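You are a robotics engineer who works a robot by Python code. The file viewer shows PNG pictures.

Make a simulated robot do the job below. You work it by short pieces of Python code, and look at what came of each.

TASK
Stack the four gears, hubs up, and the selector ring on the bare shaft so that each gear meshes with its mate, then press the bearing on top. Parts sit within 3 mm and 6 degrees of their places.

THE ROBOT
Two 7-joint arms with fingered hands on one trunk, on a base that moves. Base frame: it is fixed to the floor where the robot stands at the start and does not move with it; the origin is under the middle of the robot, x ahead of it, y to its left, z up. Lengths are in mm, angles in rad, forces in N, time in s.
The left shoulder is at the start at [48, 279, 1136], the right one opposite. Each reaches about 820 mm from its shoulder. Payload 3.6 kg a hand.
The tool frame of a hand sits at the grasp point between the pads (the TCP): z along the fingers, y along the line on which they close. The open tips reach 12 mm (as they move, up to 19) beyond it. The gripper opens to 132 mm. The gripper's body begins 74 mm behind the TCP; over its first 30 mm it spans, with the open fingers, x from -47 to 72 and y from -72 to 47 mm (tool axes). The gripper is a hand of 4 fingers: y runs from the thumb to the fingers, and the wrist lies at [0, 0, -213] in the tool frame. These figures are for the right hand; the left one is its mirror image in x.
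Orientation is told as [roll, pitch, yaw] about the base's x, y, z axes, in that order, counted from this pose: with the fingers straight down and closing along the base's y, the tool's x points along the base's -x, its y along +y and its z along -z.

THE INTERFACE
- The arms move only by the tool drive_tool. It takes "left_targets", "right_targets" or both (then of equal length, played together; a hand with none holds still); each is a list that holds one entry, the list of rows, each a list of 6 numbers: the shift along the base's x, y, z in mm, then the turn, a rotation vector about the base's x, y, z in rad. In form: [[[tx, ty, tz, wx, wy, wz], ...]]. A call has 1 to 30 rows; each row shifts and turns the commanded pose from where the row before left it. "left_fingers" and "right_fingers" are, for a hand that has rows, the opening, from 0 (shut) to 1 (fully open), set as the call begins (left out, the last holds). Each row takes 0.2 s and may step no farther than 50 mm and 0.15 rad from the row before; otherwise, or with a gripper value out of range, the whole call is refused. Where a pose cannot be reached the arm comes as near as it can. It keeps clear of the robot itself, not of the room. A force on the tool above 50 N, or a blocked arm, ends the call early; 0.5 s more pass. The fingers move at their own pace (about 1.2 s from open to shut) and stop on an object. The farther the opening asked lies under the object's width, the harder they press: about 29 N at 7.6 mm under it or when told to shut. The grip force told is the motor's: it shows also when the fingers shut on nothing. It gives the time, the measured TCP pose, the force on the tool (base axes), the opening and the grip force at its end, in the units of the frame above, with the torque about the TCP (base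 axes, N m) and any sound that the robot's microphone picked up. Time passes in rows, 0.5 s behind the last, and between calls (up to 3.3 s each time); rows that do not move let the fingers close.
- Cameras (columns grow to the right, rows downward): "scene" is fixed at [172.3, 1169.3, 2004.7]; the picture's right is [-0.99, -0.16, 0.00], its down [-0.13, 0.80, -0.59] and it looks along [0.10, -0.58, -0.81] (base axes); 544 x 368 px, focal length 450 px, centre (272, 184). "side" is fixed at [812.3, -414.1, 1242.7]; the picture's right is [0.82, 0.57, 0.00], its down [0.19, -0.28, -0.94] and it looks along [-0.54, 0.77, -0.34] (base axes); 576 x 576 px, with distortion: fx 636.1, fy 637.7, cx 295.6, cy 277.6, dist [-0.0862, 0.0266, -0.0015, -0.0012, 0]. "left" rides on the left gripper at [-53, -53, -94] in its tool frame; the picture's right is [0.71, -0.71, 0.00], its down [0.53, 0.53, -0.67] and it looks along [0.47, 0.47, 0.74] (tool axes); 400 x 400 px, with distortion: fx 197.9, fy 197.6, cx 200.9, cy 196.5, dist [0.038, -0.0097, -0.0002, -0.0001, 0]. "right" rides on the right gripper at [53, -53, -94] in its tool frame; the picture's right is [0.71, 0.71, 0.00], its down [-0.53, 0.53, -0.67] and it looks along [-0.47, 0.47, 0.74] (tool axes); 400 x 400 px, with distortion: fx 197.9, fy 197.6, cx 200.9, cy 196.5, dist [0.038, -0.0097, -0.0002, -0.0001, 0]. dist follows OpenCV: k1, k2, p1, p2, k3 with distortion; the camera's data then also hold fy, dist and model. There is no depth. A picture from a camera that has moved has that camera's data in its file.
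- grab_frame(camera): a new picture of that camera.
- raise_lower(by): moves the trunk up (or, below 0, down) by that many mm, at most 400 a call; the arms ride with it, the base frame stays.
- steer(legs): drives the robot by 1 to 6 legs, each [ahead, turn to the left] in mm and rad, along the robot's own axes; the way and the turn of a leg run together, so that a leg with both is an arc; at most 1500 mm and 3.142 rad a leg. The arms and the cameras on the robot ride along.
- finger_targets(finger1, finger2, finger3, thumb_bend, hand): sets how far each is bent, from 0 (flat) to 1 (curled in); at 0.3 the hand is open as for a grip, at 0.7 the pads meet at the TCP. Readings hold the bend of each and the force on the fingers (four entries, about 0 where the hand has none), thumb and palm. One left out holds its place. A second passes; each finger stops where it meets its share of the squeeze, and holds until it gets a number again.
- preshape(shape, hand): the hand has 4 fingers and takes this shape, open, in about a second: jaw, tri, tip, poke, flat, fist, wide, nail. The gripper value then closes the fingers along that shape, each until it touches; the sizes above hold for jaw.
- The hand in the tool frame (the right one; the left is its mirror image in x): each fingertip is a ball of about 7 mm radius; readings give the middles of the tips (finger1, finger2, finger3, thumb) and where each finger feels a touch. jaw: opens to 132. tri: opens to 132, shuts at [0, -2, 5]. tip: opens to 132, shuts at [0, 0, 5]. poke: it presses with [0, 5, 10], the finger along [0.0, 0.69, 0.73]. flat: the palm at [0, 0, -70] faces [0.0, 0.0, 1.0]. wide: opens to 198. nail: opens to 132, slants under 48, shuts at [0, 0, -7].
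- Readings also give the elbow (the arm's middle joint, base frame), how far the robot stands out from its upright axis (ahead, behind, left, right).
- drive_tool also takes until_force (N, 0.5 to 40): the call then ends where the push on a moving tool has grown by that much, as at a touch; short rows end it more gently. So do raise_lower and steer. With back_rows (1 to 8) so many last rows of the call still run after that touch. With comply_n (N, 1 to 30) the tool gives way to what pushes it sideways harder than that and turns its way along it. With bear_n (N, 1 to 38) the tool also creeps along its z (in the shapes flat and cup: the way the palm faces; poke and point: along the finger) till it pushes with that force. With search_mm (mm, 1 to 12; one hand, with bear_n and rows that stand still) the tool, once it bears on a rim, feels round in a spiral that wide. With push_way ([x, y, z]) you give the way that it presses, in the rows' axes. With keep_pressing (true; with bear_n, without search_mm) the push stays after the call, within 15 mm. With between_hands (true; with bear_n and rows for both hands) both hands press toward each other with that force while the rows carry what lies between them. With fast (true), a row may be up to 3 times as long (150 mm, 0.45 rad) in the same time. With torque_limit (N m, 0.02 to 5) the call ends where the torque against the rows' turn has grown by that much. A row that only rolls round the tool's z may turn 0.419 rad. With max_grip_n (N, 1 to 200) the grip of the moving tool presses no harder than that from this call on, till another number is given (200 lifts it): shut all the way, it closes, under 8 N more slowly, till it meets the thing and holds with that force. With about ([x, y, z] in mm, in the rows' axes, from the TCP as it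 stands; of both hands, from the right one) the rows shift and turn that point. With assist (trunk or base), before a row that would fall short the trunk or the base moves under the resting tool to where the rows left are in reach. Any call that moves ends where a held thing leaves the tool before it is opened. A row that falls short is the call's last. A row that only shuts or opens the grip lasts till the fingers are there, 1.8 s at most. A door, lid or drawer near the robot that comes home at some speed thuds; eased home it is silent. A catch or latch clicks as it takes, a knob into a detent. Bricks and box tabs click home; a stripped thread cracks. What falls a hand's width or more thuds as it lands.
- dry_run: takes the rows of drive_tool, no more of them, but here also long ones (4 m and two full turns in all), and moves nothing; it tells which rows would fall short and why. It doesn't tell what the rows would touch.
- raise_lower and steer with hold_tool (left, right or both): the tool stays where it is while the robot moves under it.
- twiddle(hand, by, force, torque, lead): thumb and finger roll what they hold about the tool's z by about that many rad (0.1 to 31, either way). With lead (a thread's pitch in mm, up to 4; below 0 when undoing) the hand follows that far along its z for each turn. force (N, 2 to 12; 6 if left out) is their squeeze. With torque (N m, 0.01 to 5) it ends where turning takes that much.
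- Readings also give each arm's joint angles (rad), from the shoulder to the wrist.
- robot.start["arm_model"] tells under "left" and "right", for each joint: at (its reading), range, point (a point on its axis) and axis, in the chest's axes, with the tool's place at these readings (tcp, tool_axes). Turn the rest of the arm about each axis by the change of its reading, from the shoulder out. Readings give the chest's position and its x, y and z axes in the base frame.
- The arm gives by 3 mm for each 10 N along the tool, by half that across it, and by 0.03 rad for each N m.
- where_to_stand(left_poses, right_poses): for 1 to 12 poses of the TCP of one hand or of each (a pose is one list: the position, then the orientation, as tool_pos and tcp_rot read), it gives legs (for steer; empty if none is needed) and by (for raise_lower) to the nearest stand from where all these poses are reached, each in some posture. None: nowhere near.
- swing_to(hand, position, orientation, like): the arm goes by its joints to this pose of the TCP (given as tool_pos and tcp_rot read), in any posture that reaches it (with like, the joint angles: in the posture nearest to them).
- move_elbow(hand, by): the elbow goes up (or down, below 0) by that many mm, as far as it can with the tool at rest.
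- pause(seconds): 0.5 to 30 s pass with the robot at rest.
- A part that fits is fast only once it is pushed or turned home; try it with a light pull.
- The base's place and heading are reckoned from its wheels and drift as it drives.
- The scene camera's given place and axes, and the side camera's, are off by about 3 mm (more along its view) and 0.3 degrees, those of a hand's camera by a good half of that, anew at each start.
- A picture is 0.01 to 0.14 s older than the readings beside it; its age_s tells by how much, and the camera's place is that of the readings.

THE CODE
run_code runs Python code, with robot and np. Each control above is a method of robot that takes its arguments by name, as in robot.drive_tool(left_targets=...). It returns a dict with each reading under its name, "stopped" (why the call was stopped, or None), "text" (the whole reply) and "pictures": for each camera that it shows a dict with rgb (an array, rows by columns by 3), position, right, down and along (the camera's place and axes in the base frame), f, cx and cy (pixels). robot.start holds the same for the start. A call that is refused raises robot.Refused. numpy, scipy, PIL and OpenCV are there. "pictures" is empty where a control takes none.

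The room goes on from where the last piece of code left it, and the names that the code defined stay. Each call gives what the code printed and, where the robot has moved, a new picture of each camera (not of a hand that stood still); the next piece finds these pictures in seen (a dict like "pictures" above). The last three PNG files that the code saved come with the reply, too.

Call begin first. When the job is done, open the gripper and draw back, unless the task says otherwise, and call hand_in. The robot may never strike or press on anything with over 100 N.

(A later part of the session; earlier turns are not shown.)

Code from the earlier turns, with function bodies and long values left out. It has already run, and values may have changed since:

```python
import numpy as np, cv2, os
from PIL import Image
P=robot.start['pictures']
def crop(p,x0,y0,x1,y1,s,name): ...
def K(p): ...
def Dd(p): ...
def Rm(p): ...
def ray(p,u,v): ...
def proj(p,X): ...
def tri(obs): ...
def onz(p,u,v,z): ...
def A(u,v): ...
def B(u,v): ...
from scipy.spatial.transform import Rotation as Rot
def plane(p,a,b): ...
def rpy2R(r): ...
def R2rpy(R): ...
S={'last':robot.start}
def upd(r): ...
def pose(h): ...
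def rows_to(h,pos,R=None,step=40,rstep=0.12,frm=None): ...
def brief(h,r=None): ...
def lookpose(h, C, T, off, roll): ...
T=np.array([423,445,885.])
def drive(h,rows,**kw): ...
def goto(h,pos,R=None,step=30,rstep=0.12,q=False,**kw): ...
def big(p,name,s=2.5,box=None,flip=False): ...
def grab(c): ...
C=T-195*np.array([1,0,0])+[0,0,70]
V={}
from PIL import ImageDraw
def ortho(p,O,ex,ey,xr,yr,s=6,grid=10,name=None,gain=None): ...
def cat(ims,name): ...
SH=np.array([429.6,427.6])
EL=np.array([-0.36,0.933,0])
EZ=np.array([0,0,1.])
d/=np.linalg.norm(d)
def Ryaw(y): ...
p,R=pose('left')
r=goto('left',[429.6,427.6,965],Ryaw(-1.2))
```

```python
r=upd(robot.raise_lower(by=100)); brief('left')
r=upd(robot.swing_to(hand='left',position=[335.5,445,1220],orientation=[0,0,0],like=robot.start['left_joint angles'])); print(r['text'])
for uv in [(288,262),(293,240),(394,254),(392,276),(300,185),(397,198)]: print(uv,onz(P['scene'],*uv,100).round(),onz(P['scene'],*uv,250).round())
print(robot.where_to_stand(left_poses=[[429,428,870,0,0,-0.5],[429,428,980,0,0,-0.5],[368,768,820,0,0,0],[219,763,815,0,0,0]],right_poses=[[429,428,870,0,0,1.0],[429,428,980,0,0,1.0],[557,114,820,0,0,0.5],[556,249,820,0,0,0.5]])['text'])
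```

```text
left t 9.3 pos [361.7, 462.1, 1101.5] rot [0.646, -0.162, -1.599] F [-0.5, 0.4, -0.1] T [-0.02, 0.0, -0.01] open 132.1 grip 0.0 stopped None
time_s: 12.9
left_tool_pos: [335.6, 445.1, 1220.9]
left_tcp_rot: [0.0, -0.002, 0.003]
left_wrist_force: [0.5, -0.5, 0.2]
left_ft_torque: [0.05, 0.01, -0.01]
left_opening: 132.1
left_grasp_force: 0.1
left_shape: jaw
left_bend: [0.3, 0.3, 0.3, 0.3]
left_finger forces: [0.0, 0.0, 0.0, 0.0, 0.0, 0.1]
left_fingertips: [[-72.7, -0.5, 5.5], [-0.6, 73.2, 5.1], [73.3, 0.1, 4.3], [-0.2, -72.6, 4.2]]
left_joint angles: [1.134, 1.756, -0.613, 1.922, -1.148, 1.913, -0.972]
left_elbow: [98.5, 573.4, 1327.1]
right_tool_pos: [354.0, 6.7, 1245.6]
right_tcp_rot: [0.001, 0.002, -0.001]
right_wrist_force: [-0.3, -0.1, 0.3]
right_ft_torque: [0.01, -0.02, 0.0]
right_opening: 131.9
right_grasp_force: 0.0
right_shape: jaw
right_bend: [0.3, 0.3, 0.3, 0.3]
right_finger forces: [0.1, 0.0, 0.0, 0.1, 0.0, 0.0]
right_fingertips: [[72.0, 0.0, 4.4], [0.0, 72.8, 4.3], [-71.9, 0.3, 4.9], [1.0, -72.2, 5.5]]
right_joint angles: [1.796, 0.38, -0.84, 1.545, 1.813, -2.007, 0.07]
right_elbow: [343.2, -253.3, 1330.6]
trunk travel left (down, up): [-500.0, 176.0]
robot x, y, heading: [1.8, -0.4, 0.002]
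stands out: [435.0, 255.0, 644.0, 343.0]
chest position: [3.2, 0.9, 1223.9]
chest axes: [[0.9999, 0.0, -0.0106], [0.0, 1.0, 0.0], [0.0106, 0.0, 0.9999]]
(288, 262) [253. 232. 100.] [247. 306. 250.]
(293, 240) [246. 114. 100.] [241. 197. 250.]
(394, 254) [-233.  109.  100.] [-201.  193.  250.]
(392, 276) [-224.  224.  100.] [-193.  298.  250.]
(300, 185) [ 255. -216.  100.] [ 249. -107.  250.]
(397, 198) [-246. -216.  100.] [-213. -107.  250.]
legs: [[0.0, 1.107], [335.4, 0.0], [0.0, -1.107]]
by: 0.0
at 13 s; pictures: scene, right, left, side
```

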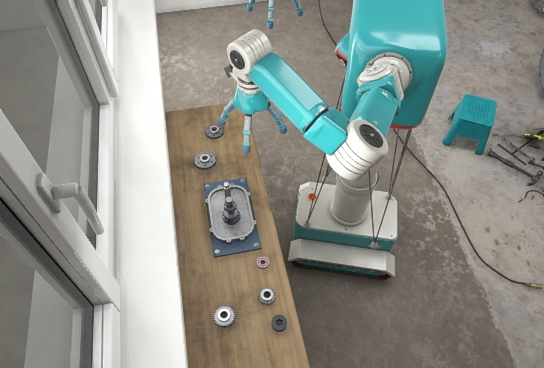

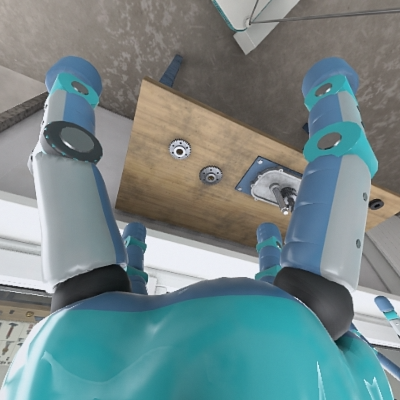

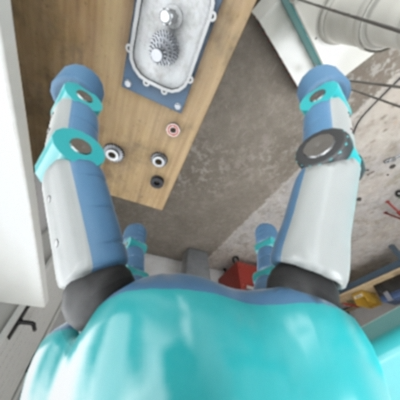

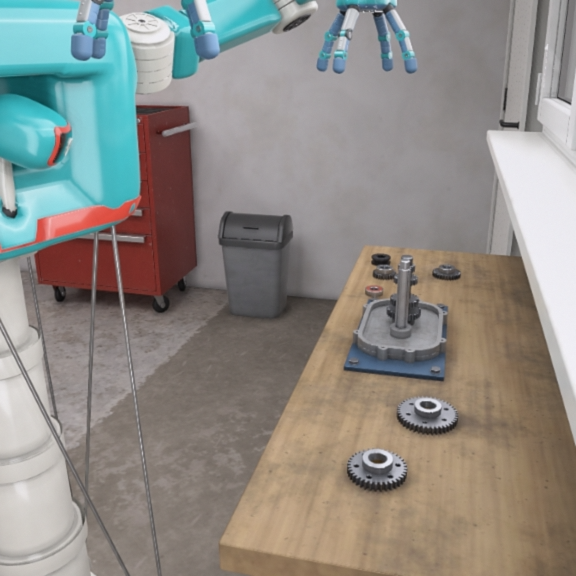

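```python
r=upd(robot.steer(legs=[[0,1.61],[259,0],[0,-1.243]])); print(r['text'])
```

```text
time_s: 21.9
left_tool_pos: [184.8, 791.3, 1220.2]
left_tcp_rot: [-0.001, -0.002, 0.33]
left_wrist_force: [0.9, 0.4, 0.4]
left_ft_torque: [0.04, -0.01, -0.01]
left_opening: 132.1
left_grasp_force: 0.1
left_shape: jaw
left_bend: [0.3, 0.3, 0.3, 0.3]
left_finger forces: [0.1, 0.0, 0.0, 0.1, 0.0, 0.0]
left_fingertips: [[-72.7, -0.5, 5.5], [-0.6, 73.2, 5.1], [73.3, 0.1, 4.3], [-0.2, -72.6, 4.2]]
left_joint angles: [1.136, 1.754, -0.611, 1.923, -1.148, 1.916, -0.969]
left_elbow: [-79.1, 837.0, 1325.2]
right_tool_pos: [343.4, 382.0, 1246.2]
right_tcp_rot: [0.0, 0.001, 0.331]
right_wrist_force: [-0.9, 0.0, -0.6]
right_ft_torque: [-0.02, 0.0, 0.01]
right_opening: 131.9
right_grasp_force: 0.0
right_shape: jaw
right_bend: [0.3, 0.3, 0.3, 0.3]
right_finger forces: [0.0, 0.0, 0.1, 0.0, 0.0, 0.0]
right_fingertips: [[72.0, 0.0, 4.4], [0.0, 72.8, 4.3], [-71.9, 0.3, 4.9], [1.0, -72.2, 5.5]]
right_joint angles: [1.798, 0.38, -0.838, 1.545, 1.813, -2.009, 0.07]
right_elbow: [422.7, 133.3, 1330.9]
trunk travel left (down, up): [-501.0, 174.0]
robot x, y, heading: [10.8, 263.8, 0.328]
stands out: [433.0, 259.0, 644.0, 343.0]
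chest position: [13.6, 262.2, 1223.9]
chest axes: [[0.9463, 0.3233, -0.0096], [-0.3233, 0.9463, -0.0001], [0.0091, 0.0032, 1.0]]
at 22 s; pictures: scene, right, left, side
```

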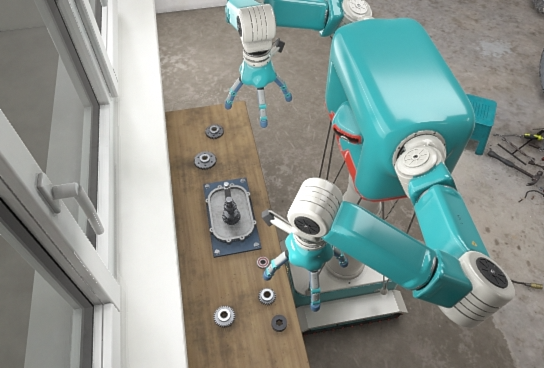

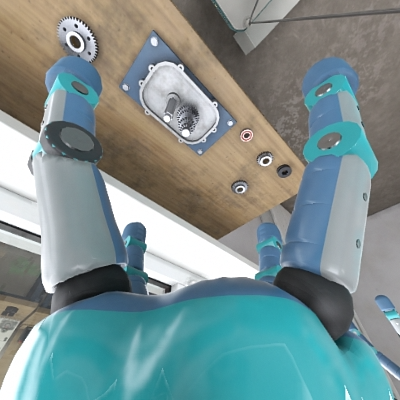

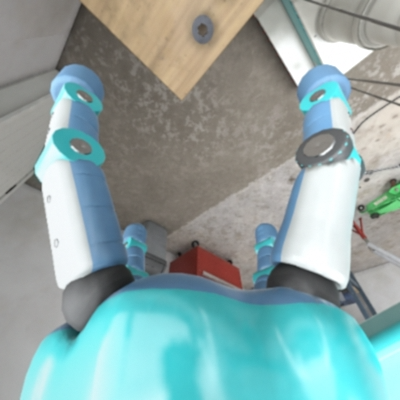

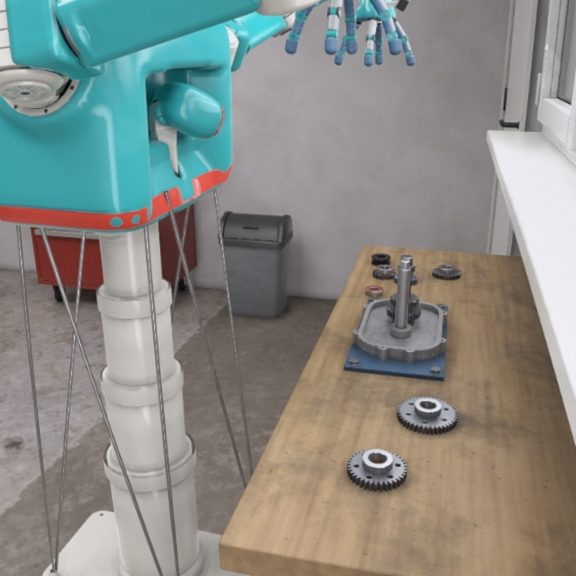

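```python
def goto(h,pos,R=None,step=30,rstep=0.12,q=False,check=True,**kw):
    rows=rows_to(h,pos,R,step,rstep)
    if check:
        t=robot.dry_run(**{h+'_targets':[rows[:30]]})['text']
        if 'every row is in reach' not in t: raise RuntimeError(t)
    r=drive(h,rows,**kw)
    if not q: brief(h)
    notes(r)
    return r
def notes(r):
    for l in r['text'].split('\n'):
        k=l.split(':')[0]
        if not any(k.startswith(x) for x in ('time_s','left_','right_','trunk travel','robot x','stands out','chest ','left joints allow','right joints allow')) : print('  >>',l)
r=upd(robot.raise_lower(by=-100)); brief('right'); brief('left')
r=goto('right',[520,240,1000],Ryaw(0.8)); print(r['right_joint angles'])
r=goto('right',[556,249,860],Ryaw(0.8)); print(r['right_joint angles'])
V['r_big']=grab('right')
ortho(V['r_big'],[556,249,822],[1,0,0],[0,1,0],(-55,55),(-55,55),8,10,'a.png')
```

```text
right t 23.6 pos [343.1, 383.3, 1146.4] rot [0.0, 0.001, 0.331] F [0.3, -0.1, -0.4] T [-0.02, -0.03, -0.01] open 131.9 grip 0.0 stopped None
left t 23.6 pos [186.0, 791.8, 1121.0] rot [-0.001, -0.002, 0.33] F [0.0, -0.3, -0.6] T [0.0, -0.01, -0.02] open 132.1 grip 0.1 stopped None
right t 26.7 pos [521.3, 241.4, 1000.5] rot [0.002, 0.002, 0.796] F [-0.6, -0.3, 0.1] T [0.0, -0.01, -0.02] open 131.9 grip 0.0 stopped None
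[1.538, 0.92, -1.178, 1.693, 1.703, -1.662, -0.934]
right t 28.2 pos [556.1, 246.3, 861.4] rot [-0.002, -0.001, 0.806] F [0.3, 0.7, 0.0] T [0.02, 0.02, -0.03] open 131.9 grip 0.1 stopped None
[1.342, 0.799, -1.3, 1.527, 1.494, -1.447, -1.054]
at 28 s; pictures: scene, right, left, side, a.png
```

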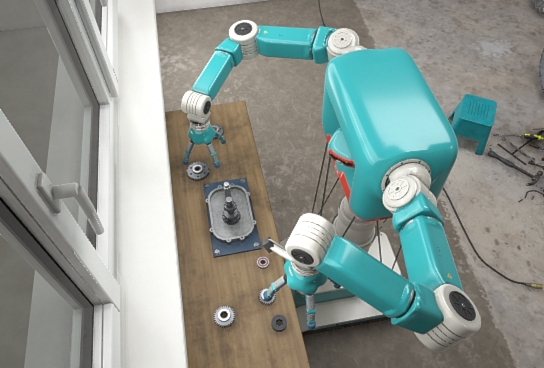

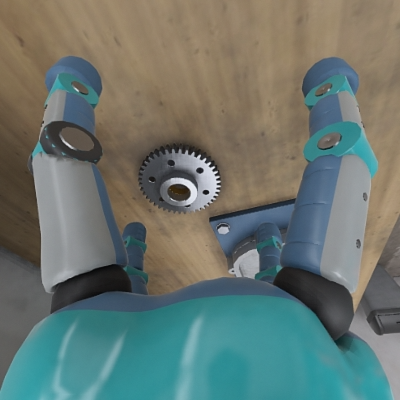

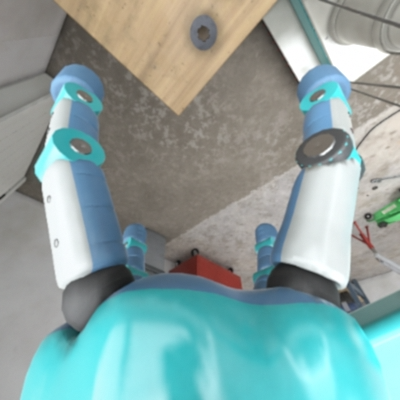

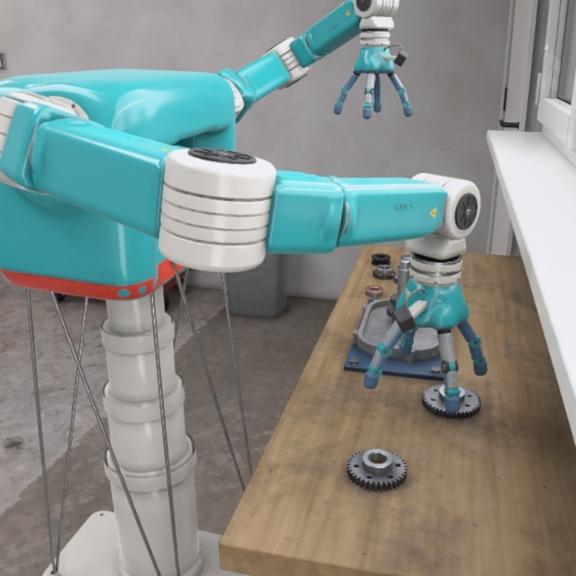

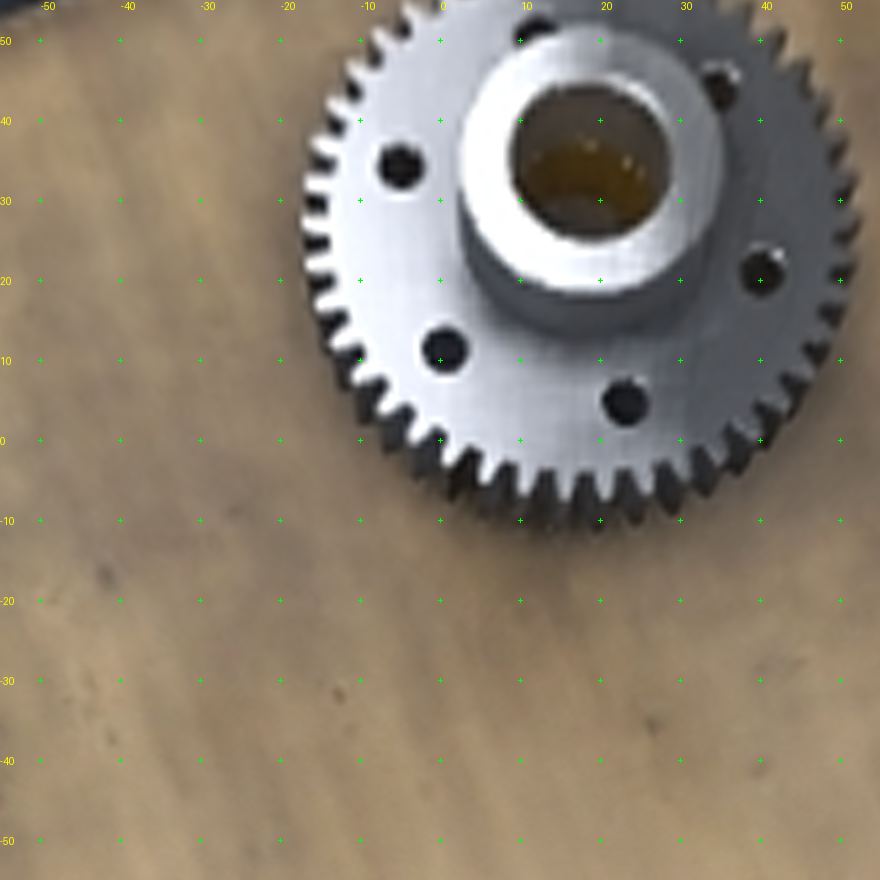

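```python
print(r['text'])
s=grab('side'); sc=grab('scene')
big(s,'a.png',4,(330,220,520,500))
p,R=pose('right')
tips=p+np.array(S['last']['right_fingertips'])@R.T
print(tips.round(), proj(s,tips).round(1), proj(sc,tips).round(1))
big(sc,'b.png',5,(160,90,280,260))
print(os.listdir('pics')[:50])
```

```text
time_s: 28.2
left_tool_pos: [186.1, 791.7, 1120.3]
left_tcp_rot: [0.0, 0.001, 0.332]
left_wrist_force: [1.0, -0.6, -0.2]
left_ft_torque: [-0.05, -0.02, -0.03]
left_opening: 132.1
left_grasp_force: 0.0
left_shape: jaw
left_bend: [0.3, 0.3, 0.3, 0.3]
left_finger forces: [0.0, 0.0, 0.0, 0.1, 0.0, 0.0]
left_fingertips: [[-72.7, -0.5, 5.5], [-0.6, 73.2, 5.1], [73.3, 0.1, 4.3], [-0.2, -72.6, 4.2]]
left_joint angles: [0.911, 1.71, -0.309, 1.932, -1.171, 1.979, -0.934]
left_elbow: [-70.9, 841.6, 1211.5]
right_tool_pos: [556.1, 246.3, 861.4]
right_tcp_rot: [-0.002, -0.001, 0.806]
right_wrist_force: [0.3, 0.7, 0.0]
right_ft_torque: [0.02, 0.02, -0.03]
right_opening: 131.9
right_grasp_force: 0.1
right_shape: jaw
right_bend: [0.3, 0.3, 0.3, 0.3]
right_finger forces: [0.0, 0.1, 0.1, 0.0, 0.0, 0.0]
right_fingertips: [[72.0, 0.0, 4.4], [0.0, 72.8, 4.3], [-71.9, 0.3, 4.9], [1.0, -72.2, 5.5]]
right_joint angles: [1.342, 0.799, -1.3, 1.527, 1.494, -1.447, -1.054]
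right_elbow: [456.5, -24.2, 1113.2]
right joints allow a turn about the tool's z of: [4.014, -1.92]
trunk travel left (down, up): [-401.0, 274.0]
robot x, y, heading: [11.0, 263.9, 0.328]
stands out: [584.0, 255.0, 646.0, 481.0]
chest position: [20.8, 264.1, 1127.0]
chest axes: [[0.9454, 0.3238, -0.0371], [-0.324, 0.9461, -0.0001], [0.0351, 0.0121, 0.9993]]
[[506. 194. 857.]
 [504. 297. 857.]
 [606. 298. 857.]
 [608. 196. 856.]] [[375.7 389. ]
 [410.2 356.6]
 [484.5 377. ]
 [455.2 414.4]] [[222.3 140.8]
 [215.9 164.2]
 [185.5 160.6]
 [193.3 137.6]]
['001_scene.png', '025_side.png', '001_right.png', '028_right.json', '025_left.png', '040_side.png', '010_side.png', '047_right.json', '047_scene.json', '034_right.png', '000_scene.png', '010_right.json', '034_left.json', '017_scene.json', '047_left.png', '010_scene.png', '028_side.png', '000_left.json', '028_left.png', '001_right.json', '048_side.json', '025_side.json', '000_left.png', '038_side.json', '028_left.json', '038_right.png', '010_left.json', '017_side.png', '040_side.json', '017_left.json', '047_scene.png', '000_scene.json', '047_right.png', '034_right.json', '025_scene.json', '049_scene.json', '040_right.png', '001_side.png', '001_side.json', '034_scene.png', '028_right.png', '010_side.json', '000_right.png', '025_left.json', '017_scene.png', '040_left.png', '034_side.json', '028_side.json', '017_left.png', '040_scene.json']
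at 28 s; pictures: a.png, b.png
```

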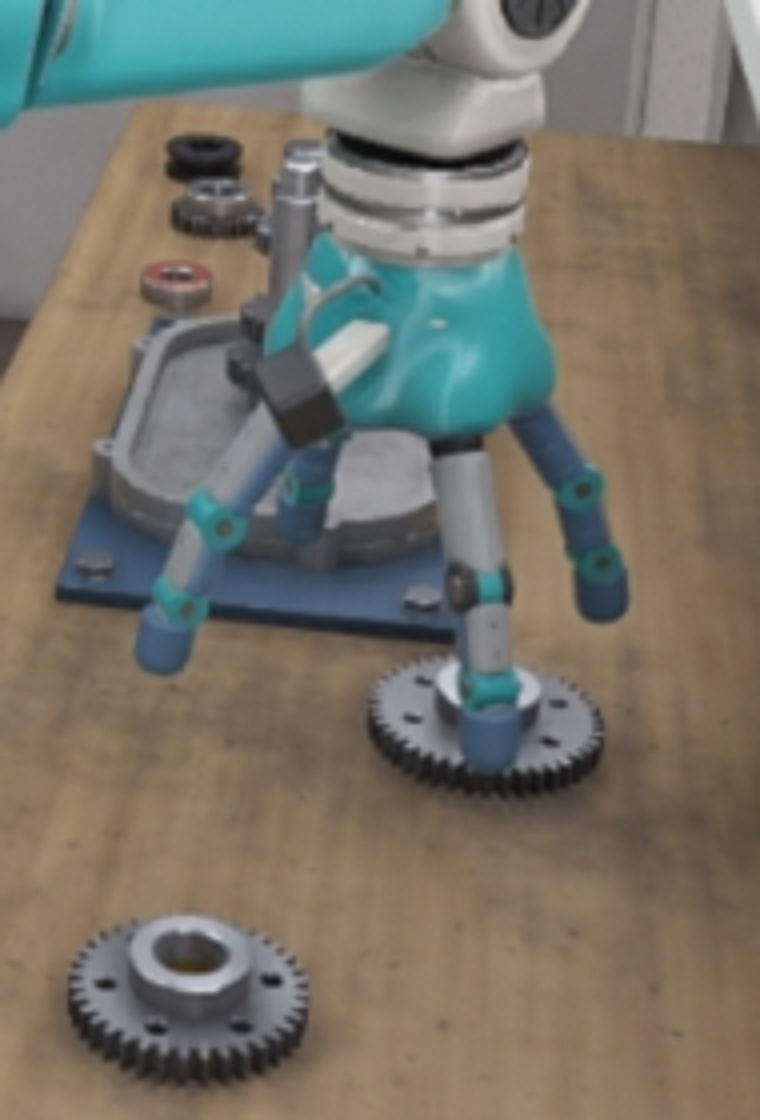

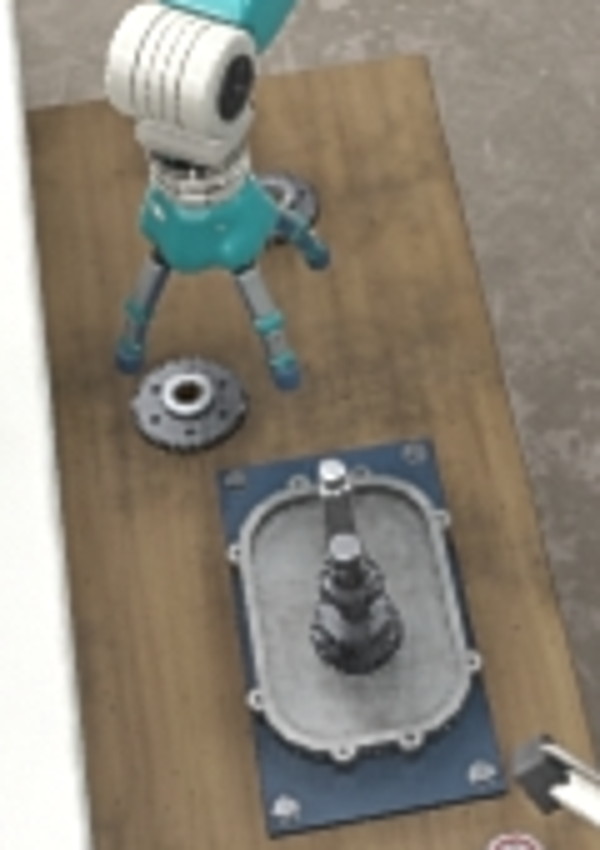

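```python
import json,glob
fs=sorted(glob.glob('pics/*_side.png'))
ims=[]
for f in fs[-9:]:
    j=json.load(open(f.replace('.png','.json'))); print(f,{k:v for k,v in j.items() if k in('time_s','age_s')})
    im=Image.open(f).convert('RGB').crop((340,200,520,500)); ImageDraw.Draw(im).text((0,0),f[5:8],fill=(255,0,0)); ims.append(im)
cat(ims,'a.png')
```

```text
pics/010_side.png {'age_s': 0.115}
pics/017_side.png {'age_s': 0.115}
pics/025_side.png {'age_s': 0.115}
pics/028_side.png {'age_s': 0.117}
pics/034_side.png {'age_s': 0.112}
pics/038_side.png {'age_s': 0.097}
pics/040_side.png {'age_s': 0.107}
pics/047_side.png {'age_s': 0.093}
pics/048_side.png {'age_s': 0.093}
at 28 s; pictures: a.png
```

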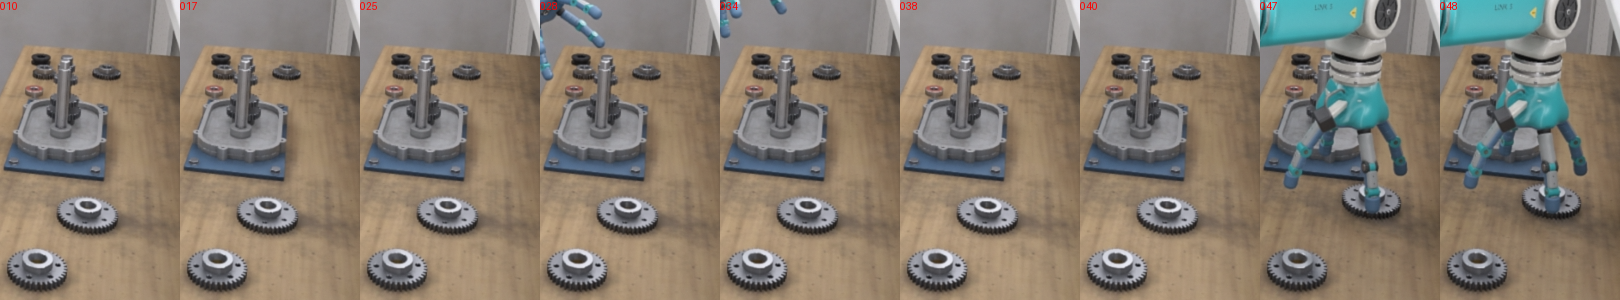

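```python
def snap(h,key=None):
    p=grab(h); p=dict(p); p['tp'],p['tR']=pose(h)
    if key: V[key]=p
    return p
r=goto('right',[520,260,1000],Ryaw(0.8),step=25)
r=goto('right',[430,428,1000],Ryaw(0.8),step=25)
ims=[]
for i,(yw,z) in enumerate([(0.8,1000),(0.8,962),(0.0,962),(-0.8,962),(1.6,962),(2.4,962)]):
    r=goto('right',[430,428,z],Ryaw(yw),step=20,rstep=0.15)
    p=snap('right','rs%d'%i)
    print((p['tR'].T@(p['position']-p['tp'])).round(1), r['right_joint angles'])
    ims.append(ortho(p,[*SH,939],[1,0,0],[0,1,0],(-25,25),(-25,25),8,10))
cat(ims[:3],'a.png');cat(ims[3:],'b.png')
```

```text
right t 30.1 pos [521.1, 262.4, 1000.1] rot [-0.005, -0.002, 0.795] F [0.6, 0.5, 0.3] T [-0.02, 0.04, 0.04] open 131.9 grip 0.2 stopped None
right t 32.2 pos [427.2, 426.4, 997.7] rot [0.002, 0.005, 0.805] F [-0.5, -0.2, 0.5] T [0.0, -0.01, 0.02] open 131.9 grip 0.1 stopped None
right t 32.9 pos [430.4, 427.5, 1002.1] rot [0.006, -0.001, 0.799] F [-0.2, 0.3, 0.2] T [-0.01, 0.02, 0.04] open 131.9 grip 0.0 stopped None
[ 52.7 -52.8 -93.3] [1.728, 0.372, -1.213, 1.365, 1.689, -1.655, -0.688]
right t 33.8 pos [428.5, 428.4, 962.5] rot [-0.007, 0.0, 0.8] F [0.2, 0.3, -0.5] T [0.01, -0.05, 0.0] open 131.9 grip 0.2 stopped None
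[ 51.2 -53.4 -94.1] [1.684, 0.356, -1.281, 1.384, 1.653, -1.587, -0.675]
right t 35.4 pos [431.6, 428.7, 960.8] rot [0.003, 0.0, -0.003] F [-0.5, 0.8, -0.4] T [-0.01, -0.01, 0.0] open 131.9 grip 0.1 stopped None
[ 53.7 -52.8 -94. ] [1.676, 0.36, -1.274, 1.381, 1.648, -1.581, 0.12]
right t 37.1 pos [428.8, 429.6, 961.7] rot [0.0, 0.001, -0.803] F [0.3, -0.8, -0.1] T [-0.01, -0.01, 0.0] open 131.9 grip 0.0 stopped None
[ 52.7 -52.8 -93.2] [1.691, 0.361, -1.295, 1.384, 1.669, -1.569, 0.923]
right t 40.9 pos [431.5, 426.4, 961.7] rot [-0.001, -0.004, 1.611] F [-0.3, -0.5, -0.2] T [0.0, 0.01, 0.0] open 131.9 grip 0.1 stopped None
[ 52.2 -52.8 -94.4] [1.669, 0.367, -1.267, 1.396, 1.642, -1.585, -1.489]
right t 42.5 pos [430.4, 426.1, 961.4] rot [0.006, -0.001, 2.395] F [-0.3, -0.1, 0.5] T [0.0, 0.01, -0.02] open 131.9 grip 0.0 stopped None
[ 51.4 -54.1 -93.9] [1.651, 0.349, -1.236, 1.384, 1.618, -1.62, -2.272]
at 42 s; pictures: scene, right, side, a.png, b.png
```

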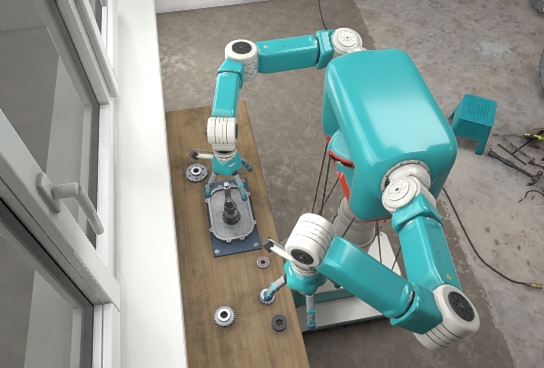

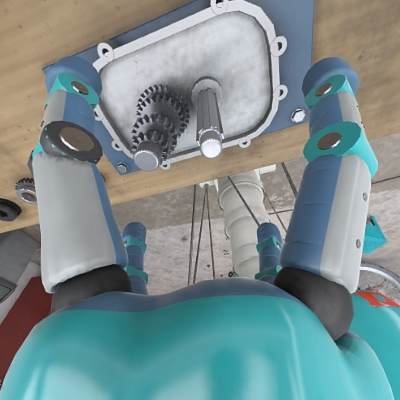

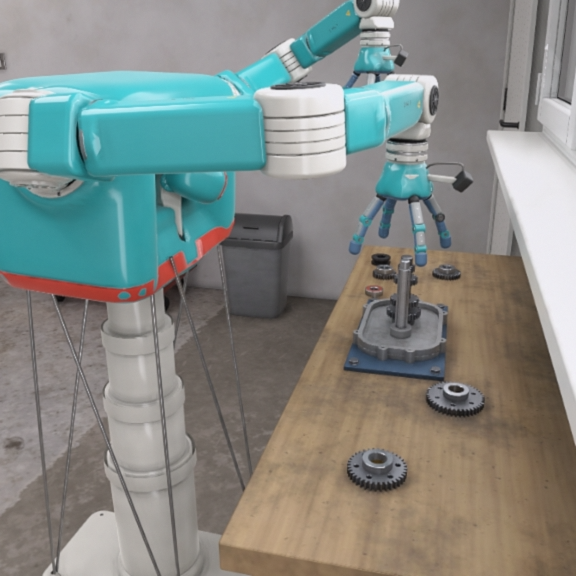

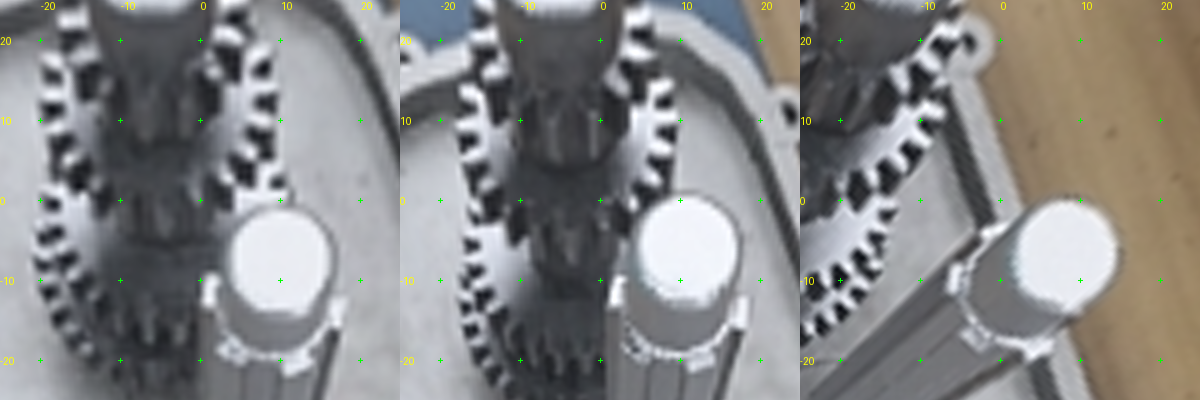

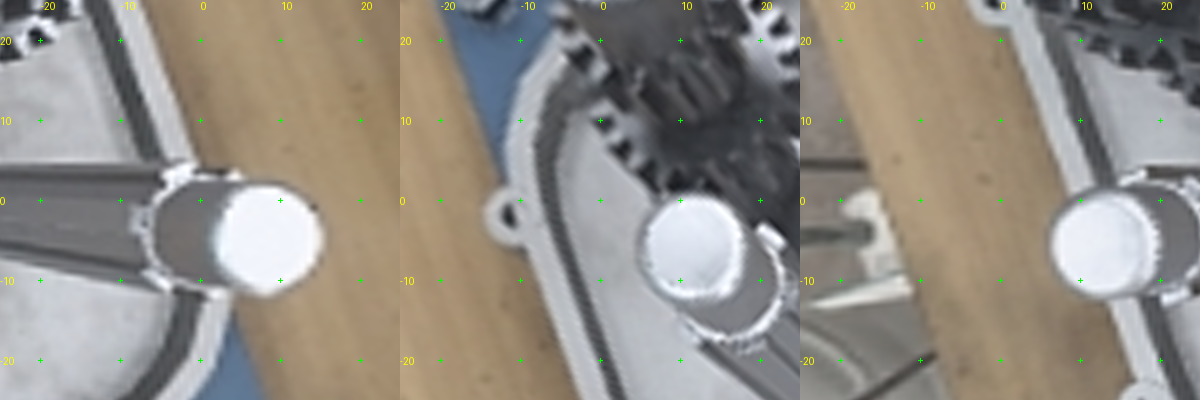

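```python
from scipy import ndimage as ndi, optimize as opt
def samp(p,X,gray=True,order=1):
    uv=proj(p,X.reshape(-1,3)); im=p['rgb'].astype(float)
    if gray: return ndi.map_coordinates(im.mean(2),[uv[:,1],uv[:,0]],order=order,mode='nearest').reshape(X.shape[:-1])
    return np.stack([ndi.map_coordinates(im[...,c],[uv[:,1],uv[:,0]],order=order,mode='nearest') for c in range(3)],-1).reshape(X.shape[:-1]+(3,))
def fitcirc(p,c,z,r,w=2.5,sign=-1,angs=None,it=3,fixr=False,ex=(1,0,0),ey=(0,1,0)):
    # edge where brightness changes by sign going outward (0: any)
    c=np.array(c[:2],float); a=np.linspace(0,2*np.pi,72,endpoint=False) if angs is None else np.radians(angs)
    for k in range(it):
        rs=np.arange(r-w,r+w,0.1); u=np.stack([np.cos(a),np.sin(a)],1)
        X=np.zeros((len(a),len(rs),3));X[...,:2]=c+u[:,None,:]*rs[None,:,None];X[...,2]=z
        if sign==0:
            g=np.linalg.norm(ndi.gaussian_filter1d(samp(p,X,False,3),3,axis=1,order=1),axis=-1)
        else: g=sign*ndi.gaussian_filter1d(samp(p,X,True,3),3,axis=1,order=1)
        j=g.argmax(1); pts=c+u*rs[j][:,None]; ok=(g.max(1)>0.25*np.median(g.max(1)))&(j>0)&(j<len(rs)-1)
        f=lambda q:np.linalg.norm(pts[ok]-q[:2],axis=1)-(r if fixr else q[2])
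        s=opt.least_squares(f,[*c,r],loss='cauchy',f_scale=0.2); c=s.x[:2]
        if not fixr: r=s.x[2]
        w=max(1.2,w*0.6)
    return c,r,np.median(abs(s.fun))
guess=[(10,-7.5),(11,-6),(8.3,-6.7),(8.5,-5),(12.5,-6),(13,-5.5)]
obsS=[];obsM=[]
for i,g in enumerate(guess):
    p=V['rs%d'%i]; c,rr,e=fitcirc(p,SH+g,939,6.7); uv=proj(p,[*c,939])[0]; obsS.append((p,*uv)); print(i,c.round(2),round(rr,2),round(e,2))
X,e=tri(obsS);print(X,e)
ims=[ortho(V['rs%d'%i],[X[0]-17.5,X[1]+46,X[2]-10],[1,0,0],[0,1,0],(-25,25),(-25,25),5,10) for i in range(6)];cat(ims,'a.png')
```

```text
0 [439.5  419.97] 6.33 0.1
1 [440.3  421.56] 6.39 0.12
2 [437.73 421.01] 6.4 0.11
3 [437.96 422.86] 6.48 0.17
4 [441.45 421.69] 6.37 0.19
5 [442.9  421.99] 6.51 0.22
[440.23527257 422.46650272 935.41780504] [array([-0.6,  1.1]), array([ 0.5, -1.4]), array([-0.5,  0.6]), array([-0.2, -0.3]), array([ 0.5, -0.7]), array([-1.2,  1. ])]
at 42 s; pictures: a.png
```

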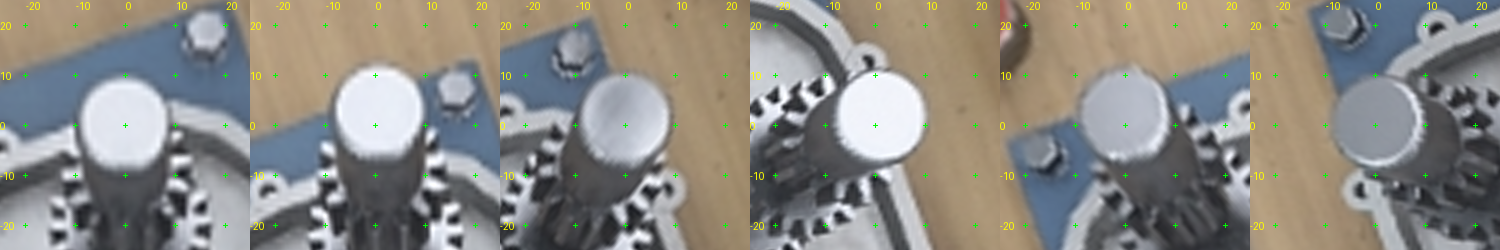

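```python
SH=np.array([440.2,422.5]); ZT=935.5
def corr(p,X,uv):
    # copy of p turned a little so that X falls on uv
    o,d=ray(p,*uv); t=np.array(X)-o; t/=np.linalg.norm(t)
    Q=Rot.from_rotvec(np.cross(d,t)).as_matrix(); q=dict(p)
    for k in('right','down','along'): q[k]=Q@p[k]
    return q
VC=[corr(o[0],[*SH,ZT],o[1:]) for o in obsS]
ims=[ortho(p,[*SH,ZT-14],[1,0,0],[0,1,0],(-16,16),(-16,16),12,5) for p in VC];cat(ims[:3],'a.png');cat(ims[3:],'b.png')
T=np.array([432,445,880.])
for hd in (35,50):
  for roll in (0.4,0.9,1.3):
    C=T-215*np.array([np.cos(np.radians(hd)),np.sin(np.radians(hd)),0])+[0,0,45]
    p,R=lookpose('right',C,T,0.35,roll)
    print(hd,roll,p.round(),R2rpy(R).round(2),'z',R[:,2].round(2),'wrist',(p-213*R[:,2]).round())
    print(robot.dry_run(right_targets=[rows_to('right',p,R,step=60,rstep=0.2)])['text'])
```

```text
35 0.4 [360. 377. 932.] [ 0.99 -0.27 -0.62] z [ 0.6   0.6  -0.53] wrist [ 232.  249. 1044.]
every row is in reach
right fingertips at the last pose, as now bent (base frame): [[306.0, 421.0, 911.0], [373.0, 423.0, 987.0], [420.0, 341.0, 948.0], [353.0, 339.0, 870.0]]
35 0.9 [366. 365. 921.] [ 1.13  0.2  -0.72] z [ 0.54  0.73 -0.42] wrist [ 252.  209. 1010.]
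right hand would fall short: row 13, 14, 15, 16 (row 13: the arm would meet the robot's body; short by 3.0 mm and 0.087 rad; another posture of the arm reaches the last pose; with assist the robot looks for a place from which the rows are in reach)
right fingertips at the last pose, as now bent (base frame): [[316.0, 417.0, 935.0], [399.0, 385.0, 984.0], [422.0, 324.0, 905.0], [338.0, 356.0, 855.0]]
35 1.3 [367. 359. 909.] [ 1.22  0.58 -0.77] z [ 0.52  0.8  -0.29] wrist [256. 188. 970.]
every row is in reach
right fingertips at the last pose, as now bent (base frame): [[327.0, 406.0, 949.0], [414.0, 356.0, 965.0], [413.0, 323.0, 869.0], [325.0, 373.0, 852.0]]
50 0.4 [380. 361. 932.] [ 0.99 -0.27 -0.35] z [ 0.43  0.74 -0.53] wrist [ 290.  204. 1044.]
every row is in reach
right fingertips at the last pose, as now bent (base frame): [[317.0, 390.0, 911.0], [381.0, 408.0, 988.0], [448.0, 342.0, 949.0], [383.0, 323.0, 871.0]]
50 0.9 [389. 351. 921.] [ 1.13  0.2  -0.46] z [ 0.33  0.85 -0.42] wrist [ 319.  170. 1010.]
every row is in reach
right fingertips at the last pose, as now bent (base frame): [[327.0, 388.0, 935.0], [416.0, 379.0, 984.0], [454.0, 326.0, 905.0], [365.0, 335.0, 855.0]]
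50 1.3 [391. 345. 909.] [ 1.22  0.58 -0.51] z [ 0.29  0.91 -0.29] wrist [329. 151. 970.]
every row is in reach
right fingertips at the last pose, as now bent (base frame): [[341.0, 381.0, 948.0], [438.0, 355.0, 964.0], [445.0, 322.0, 868.0], [347.0, 348.0, 851.0]]
at 42 s; pictures: scene, side, a.png, b.png
```

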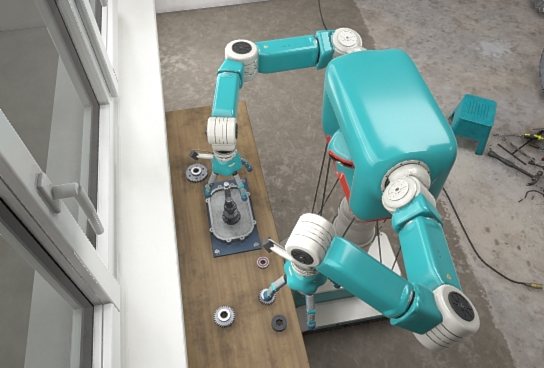

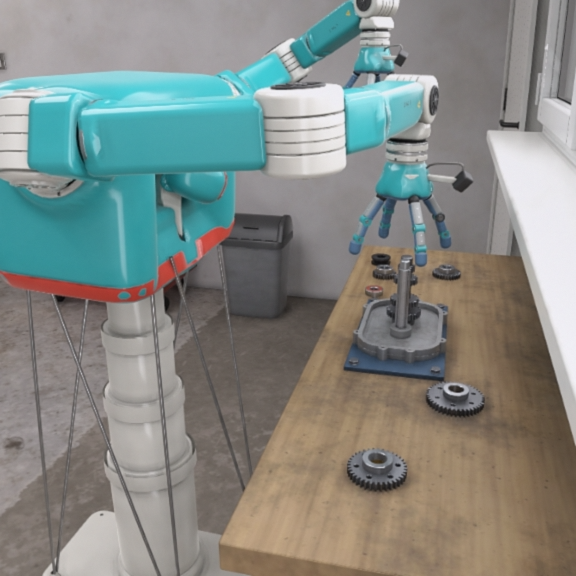

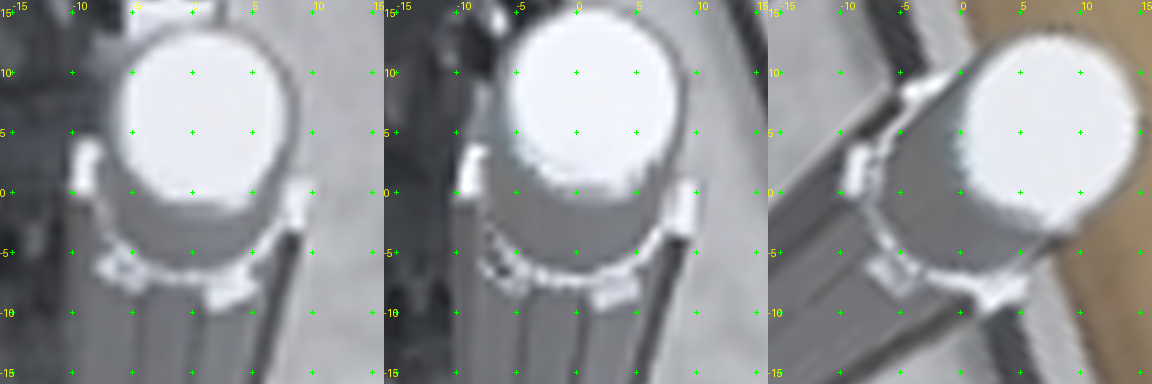

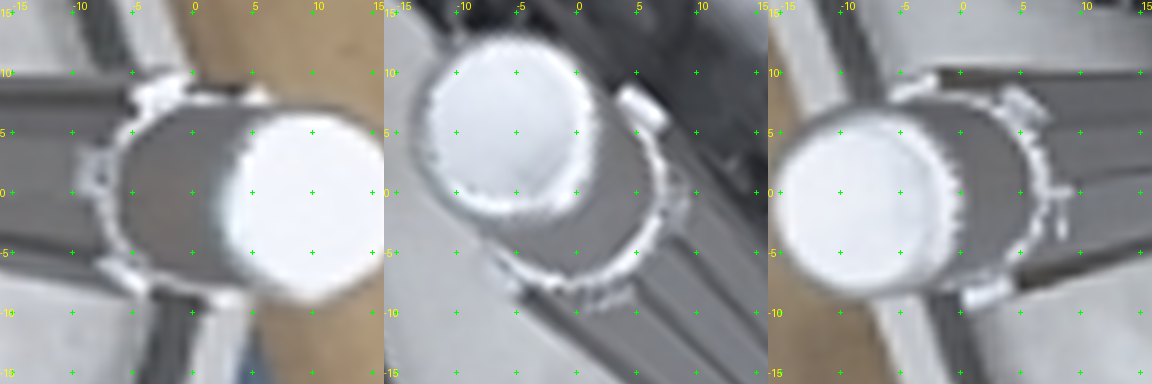

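```python
r=goto('right',[430,400,1020],Ryaw(0.8),step=25,rstep=0.15)
hd=42
C=T-245*np.array([np.cos(np.radians(hd)),np.sin(np.radians(hd)),0])+[0,0,40]
OBS=lookpose('right',C,T,0.35,0.9); print(OBS[0])
r=goto('right',OBS[0]+[0,0,90],OBS[1],step=25)
r=goto('right',*OBS,step=25); print(r['right_joint angles'])
p=snap('right','obs0')
ortho(p,[*SH,0],-EL,EZ,(-90,50),(790,960),6,10,'a.png',0.8)
r=goto('left',[270,690,980],Ryaw(0),step=25); print(r['left_joint angles'])
p=snap('left','lg0')
ortho(p,[0,0,820],[1,0,0],[0,1,0],(190,430),(550,820),3.5,20,'b.png')
```

```text
right t 45.1 pos [429.6, 403.1, 1021.0] rot [0.002, 0.003, 0.795] F [-0.1, -0.8, 0.0] T [0.03, 0.02, 0.0] open 131.9 grip 0.1 stopped None
[353.80646659 337.58634262 921.32717893]
Traceback (most recent call last):
  File "code17", line 6, in <module>
    r=goto('right',OBS[0]+[0,0,90],OBS[1],step=25)
  File "code11", line 6, in goto
    if 'every row is in reach' not in t: raise RuntimeError(t)
                                         ^^^^^^^^^^^^^^^^^^^^^
RuntimeError: right hand would fall short: row 14, 15, 16 (row 14: joint 4 at its end (1 is at the shoulder); short by 5.0 mm and 0.105 rad; the last pose is in reach with the trunk moved by 100.0 mm; with assist the robot looks for a place from which the rows are in reach)
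right fingertips at the last pose, as now bent (base frame): [[299.0, 379.0, 1022.0], [384.0, 356.0, 1074.0], [416.0, 300.0, 995.0], [331.0, 324.0, 943.0]]
at 45 s; pictures: scene, right, side
```

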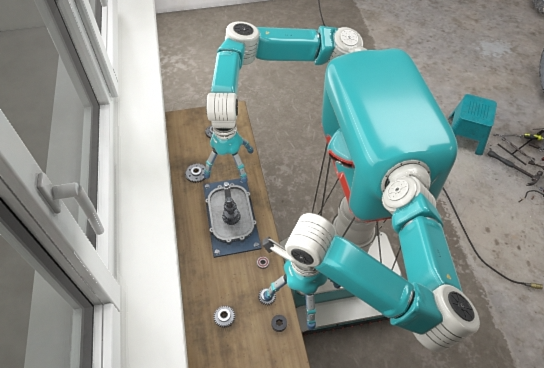

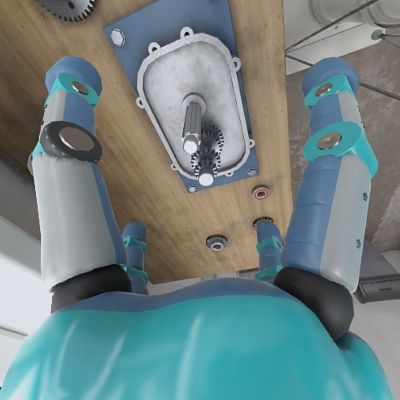

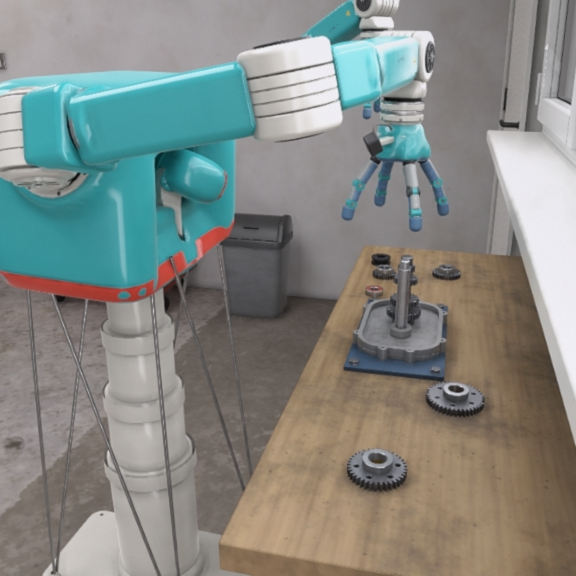

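```python
for hd,roll in ((50,0.9),(55,0.9),(50,1.3),(45,1.4),(60,0.6)):
    C=T-240*np.array([np.cos(np.radians(hd)),np.sin(np.radians(hd)),0])+[0,0,40]
    p,R=lookpose('right',C,T,0.35,roll)
    rows=rows_to('right',p+[0,0,50],R,40,0.15)+[[0,0,-25,0,0,0]]*2
    print(hd,roll,p.round(),robot.dry_run(right_targets=[rows])['text'])
```

```text
50 0.9 [373. 332. 921.] right hand would fall short: row 12 (row 12: joint 4 at its end (1 is at the shoulder); short by 8.0 mm and 0.14 rad; another posture of the arm reaches the last pose; with assist the robot looks for a place from which the rows are in reach)
right fingertips at the last pose, as now bent (base frame): [[312.0, 365.0, 932.0], [399.0, 354.0, 983.0], [439.0, 303.0, 904.0], [352.0, 314.0, 852.0]]
55 0.9 [383. 327. 921.] every row is in reach
right fingertips at the last pose, as now bent (base frame): [[319.0, 354.0, 932.0], [407.0, 351.0, 983.0], [451.0, 304.0, 904.0], [363.0, 307.0, 852.0]]
50 1.3 [376. 326. 909.] every row is in reach
right fingertips at the last pose, as now bent (base frame): [[324.0, 357.0, 946.0], [420.0, 331.0, 965.0], [431.0, 301.0, 868.0], [334.0, 327.0, 849.0]]
45 1.4 [366. 331. 906.] every row is in reach
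right fingertips at the last pose, as now bent (base frame): [[320.0, 365.0, 948.0], [415.0, 327.0, 957.0], [415.0, 303.0, 858.0], [320.0, 341.0, 848.0]]
60 0.6 [388. 328. 928.] every row is in reach
right fingertips at the last pose, as now bent (base frame): [[320.0, 346.0, 918.0], [391.0, 364.0, 988.0], [459.0, 313.0, 932.0], [388.0, 295.0, 861.0]]
at 45 s; pictures: scene, side
```

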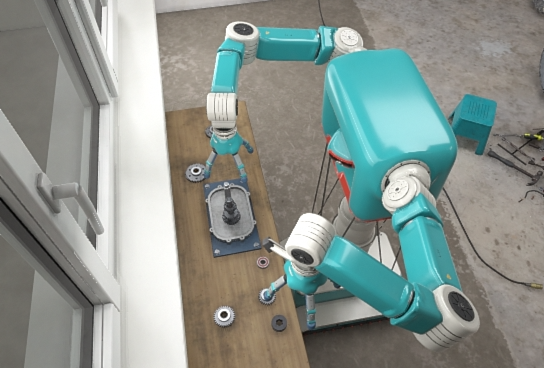

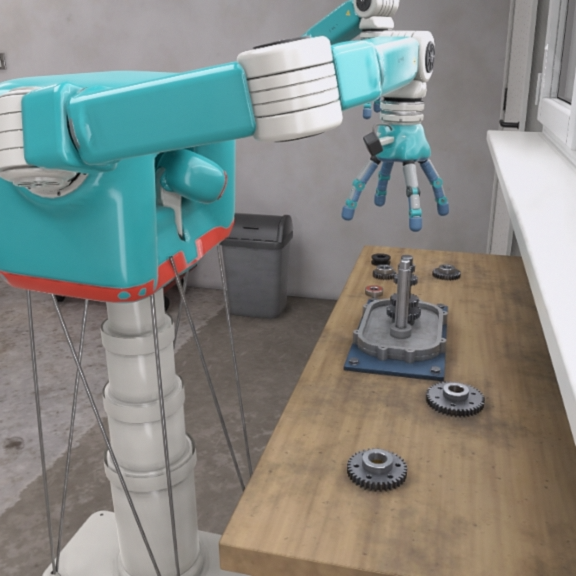

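```python
hd=45
C=T-240*np.array([np.cos(np.radians(hd)),np.sin(np.radians(hd)),0])+[0,0,40]
OBS=lookpose('right',C,T,0.35,1.4); print(OBS[0])
r=goto('right',OBS[0]+[10,0,50],OBS[1],step=25)
r=goto('right',*OBS,step=20); print(r['right_joint angles'],r['right_elbow'])
p=snap('right','obs0')
ortho(p,[*SH,0],-EL,EZ,(-90,50),(790,960),6,10,'a.png',0.8)
r=goto('left',[280,690,980],Ryaw(0),step=25); print(r['left_joint angles'])
p=snap('left','lg0')
ortho(p,[0,0,820],[1,0,0],[0,1,0],(190,430),(550,820),3.5,20,'b.png')
```

```text
[365.60443124 331.01813407 905.54440714]
right t 49.5 pos [376.1, 329.6, 957.1] rot [1.289, 0.672, -0.572] F [0.5, 0.0, 0.2] T [0.02, 0.02, 0.02] open 131.9 grip 0.0 stopped None
right t 50.6 pos [365.9, 331.7, 904.1] rot [1.291, 0.671, -0.578] F [0.2, -0.2, -0.6] T [-0.03, -0.01, 0.01] open 131.9 grip 0.0 stopped None
[-0.014, 0.426, -0.616, 2.416, 0.337, -0.735, 0.712] [174.1, -99.5, 835.4]
left t 52.6 pos [282.2, 691.0, 977.8] rot [-0.002, -0.003, 0.004] F [0.0, 0.2, -0.2] T [0.0, 0.0, -0.02] open 132.1 grip 0.0 stopped None
[1.061, 1.3, -0.744, 2.084, -1.485, 1.763, -0.887]
at 53 s; pictures: scene, right, left, side, a.png, b.png
```

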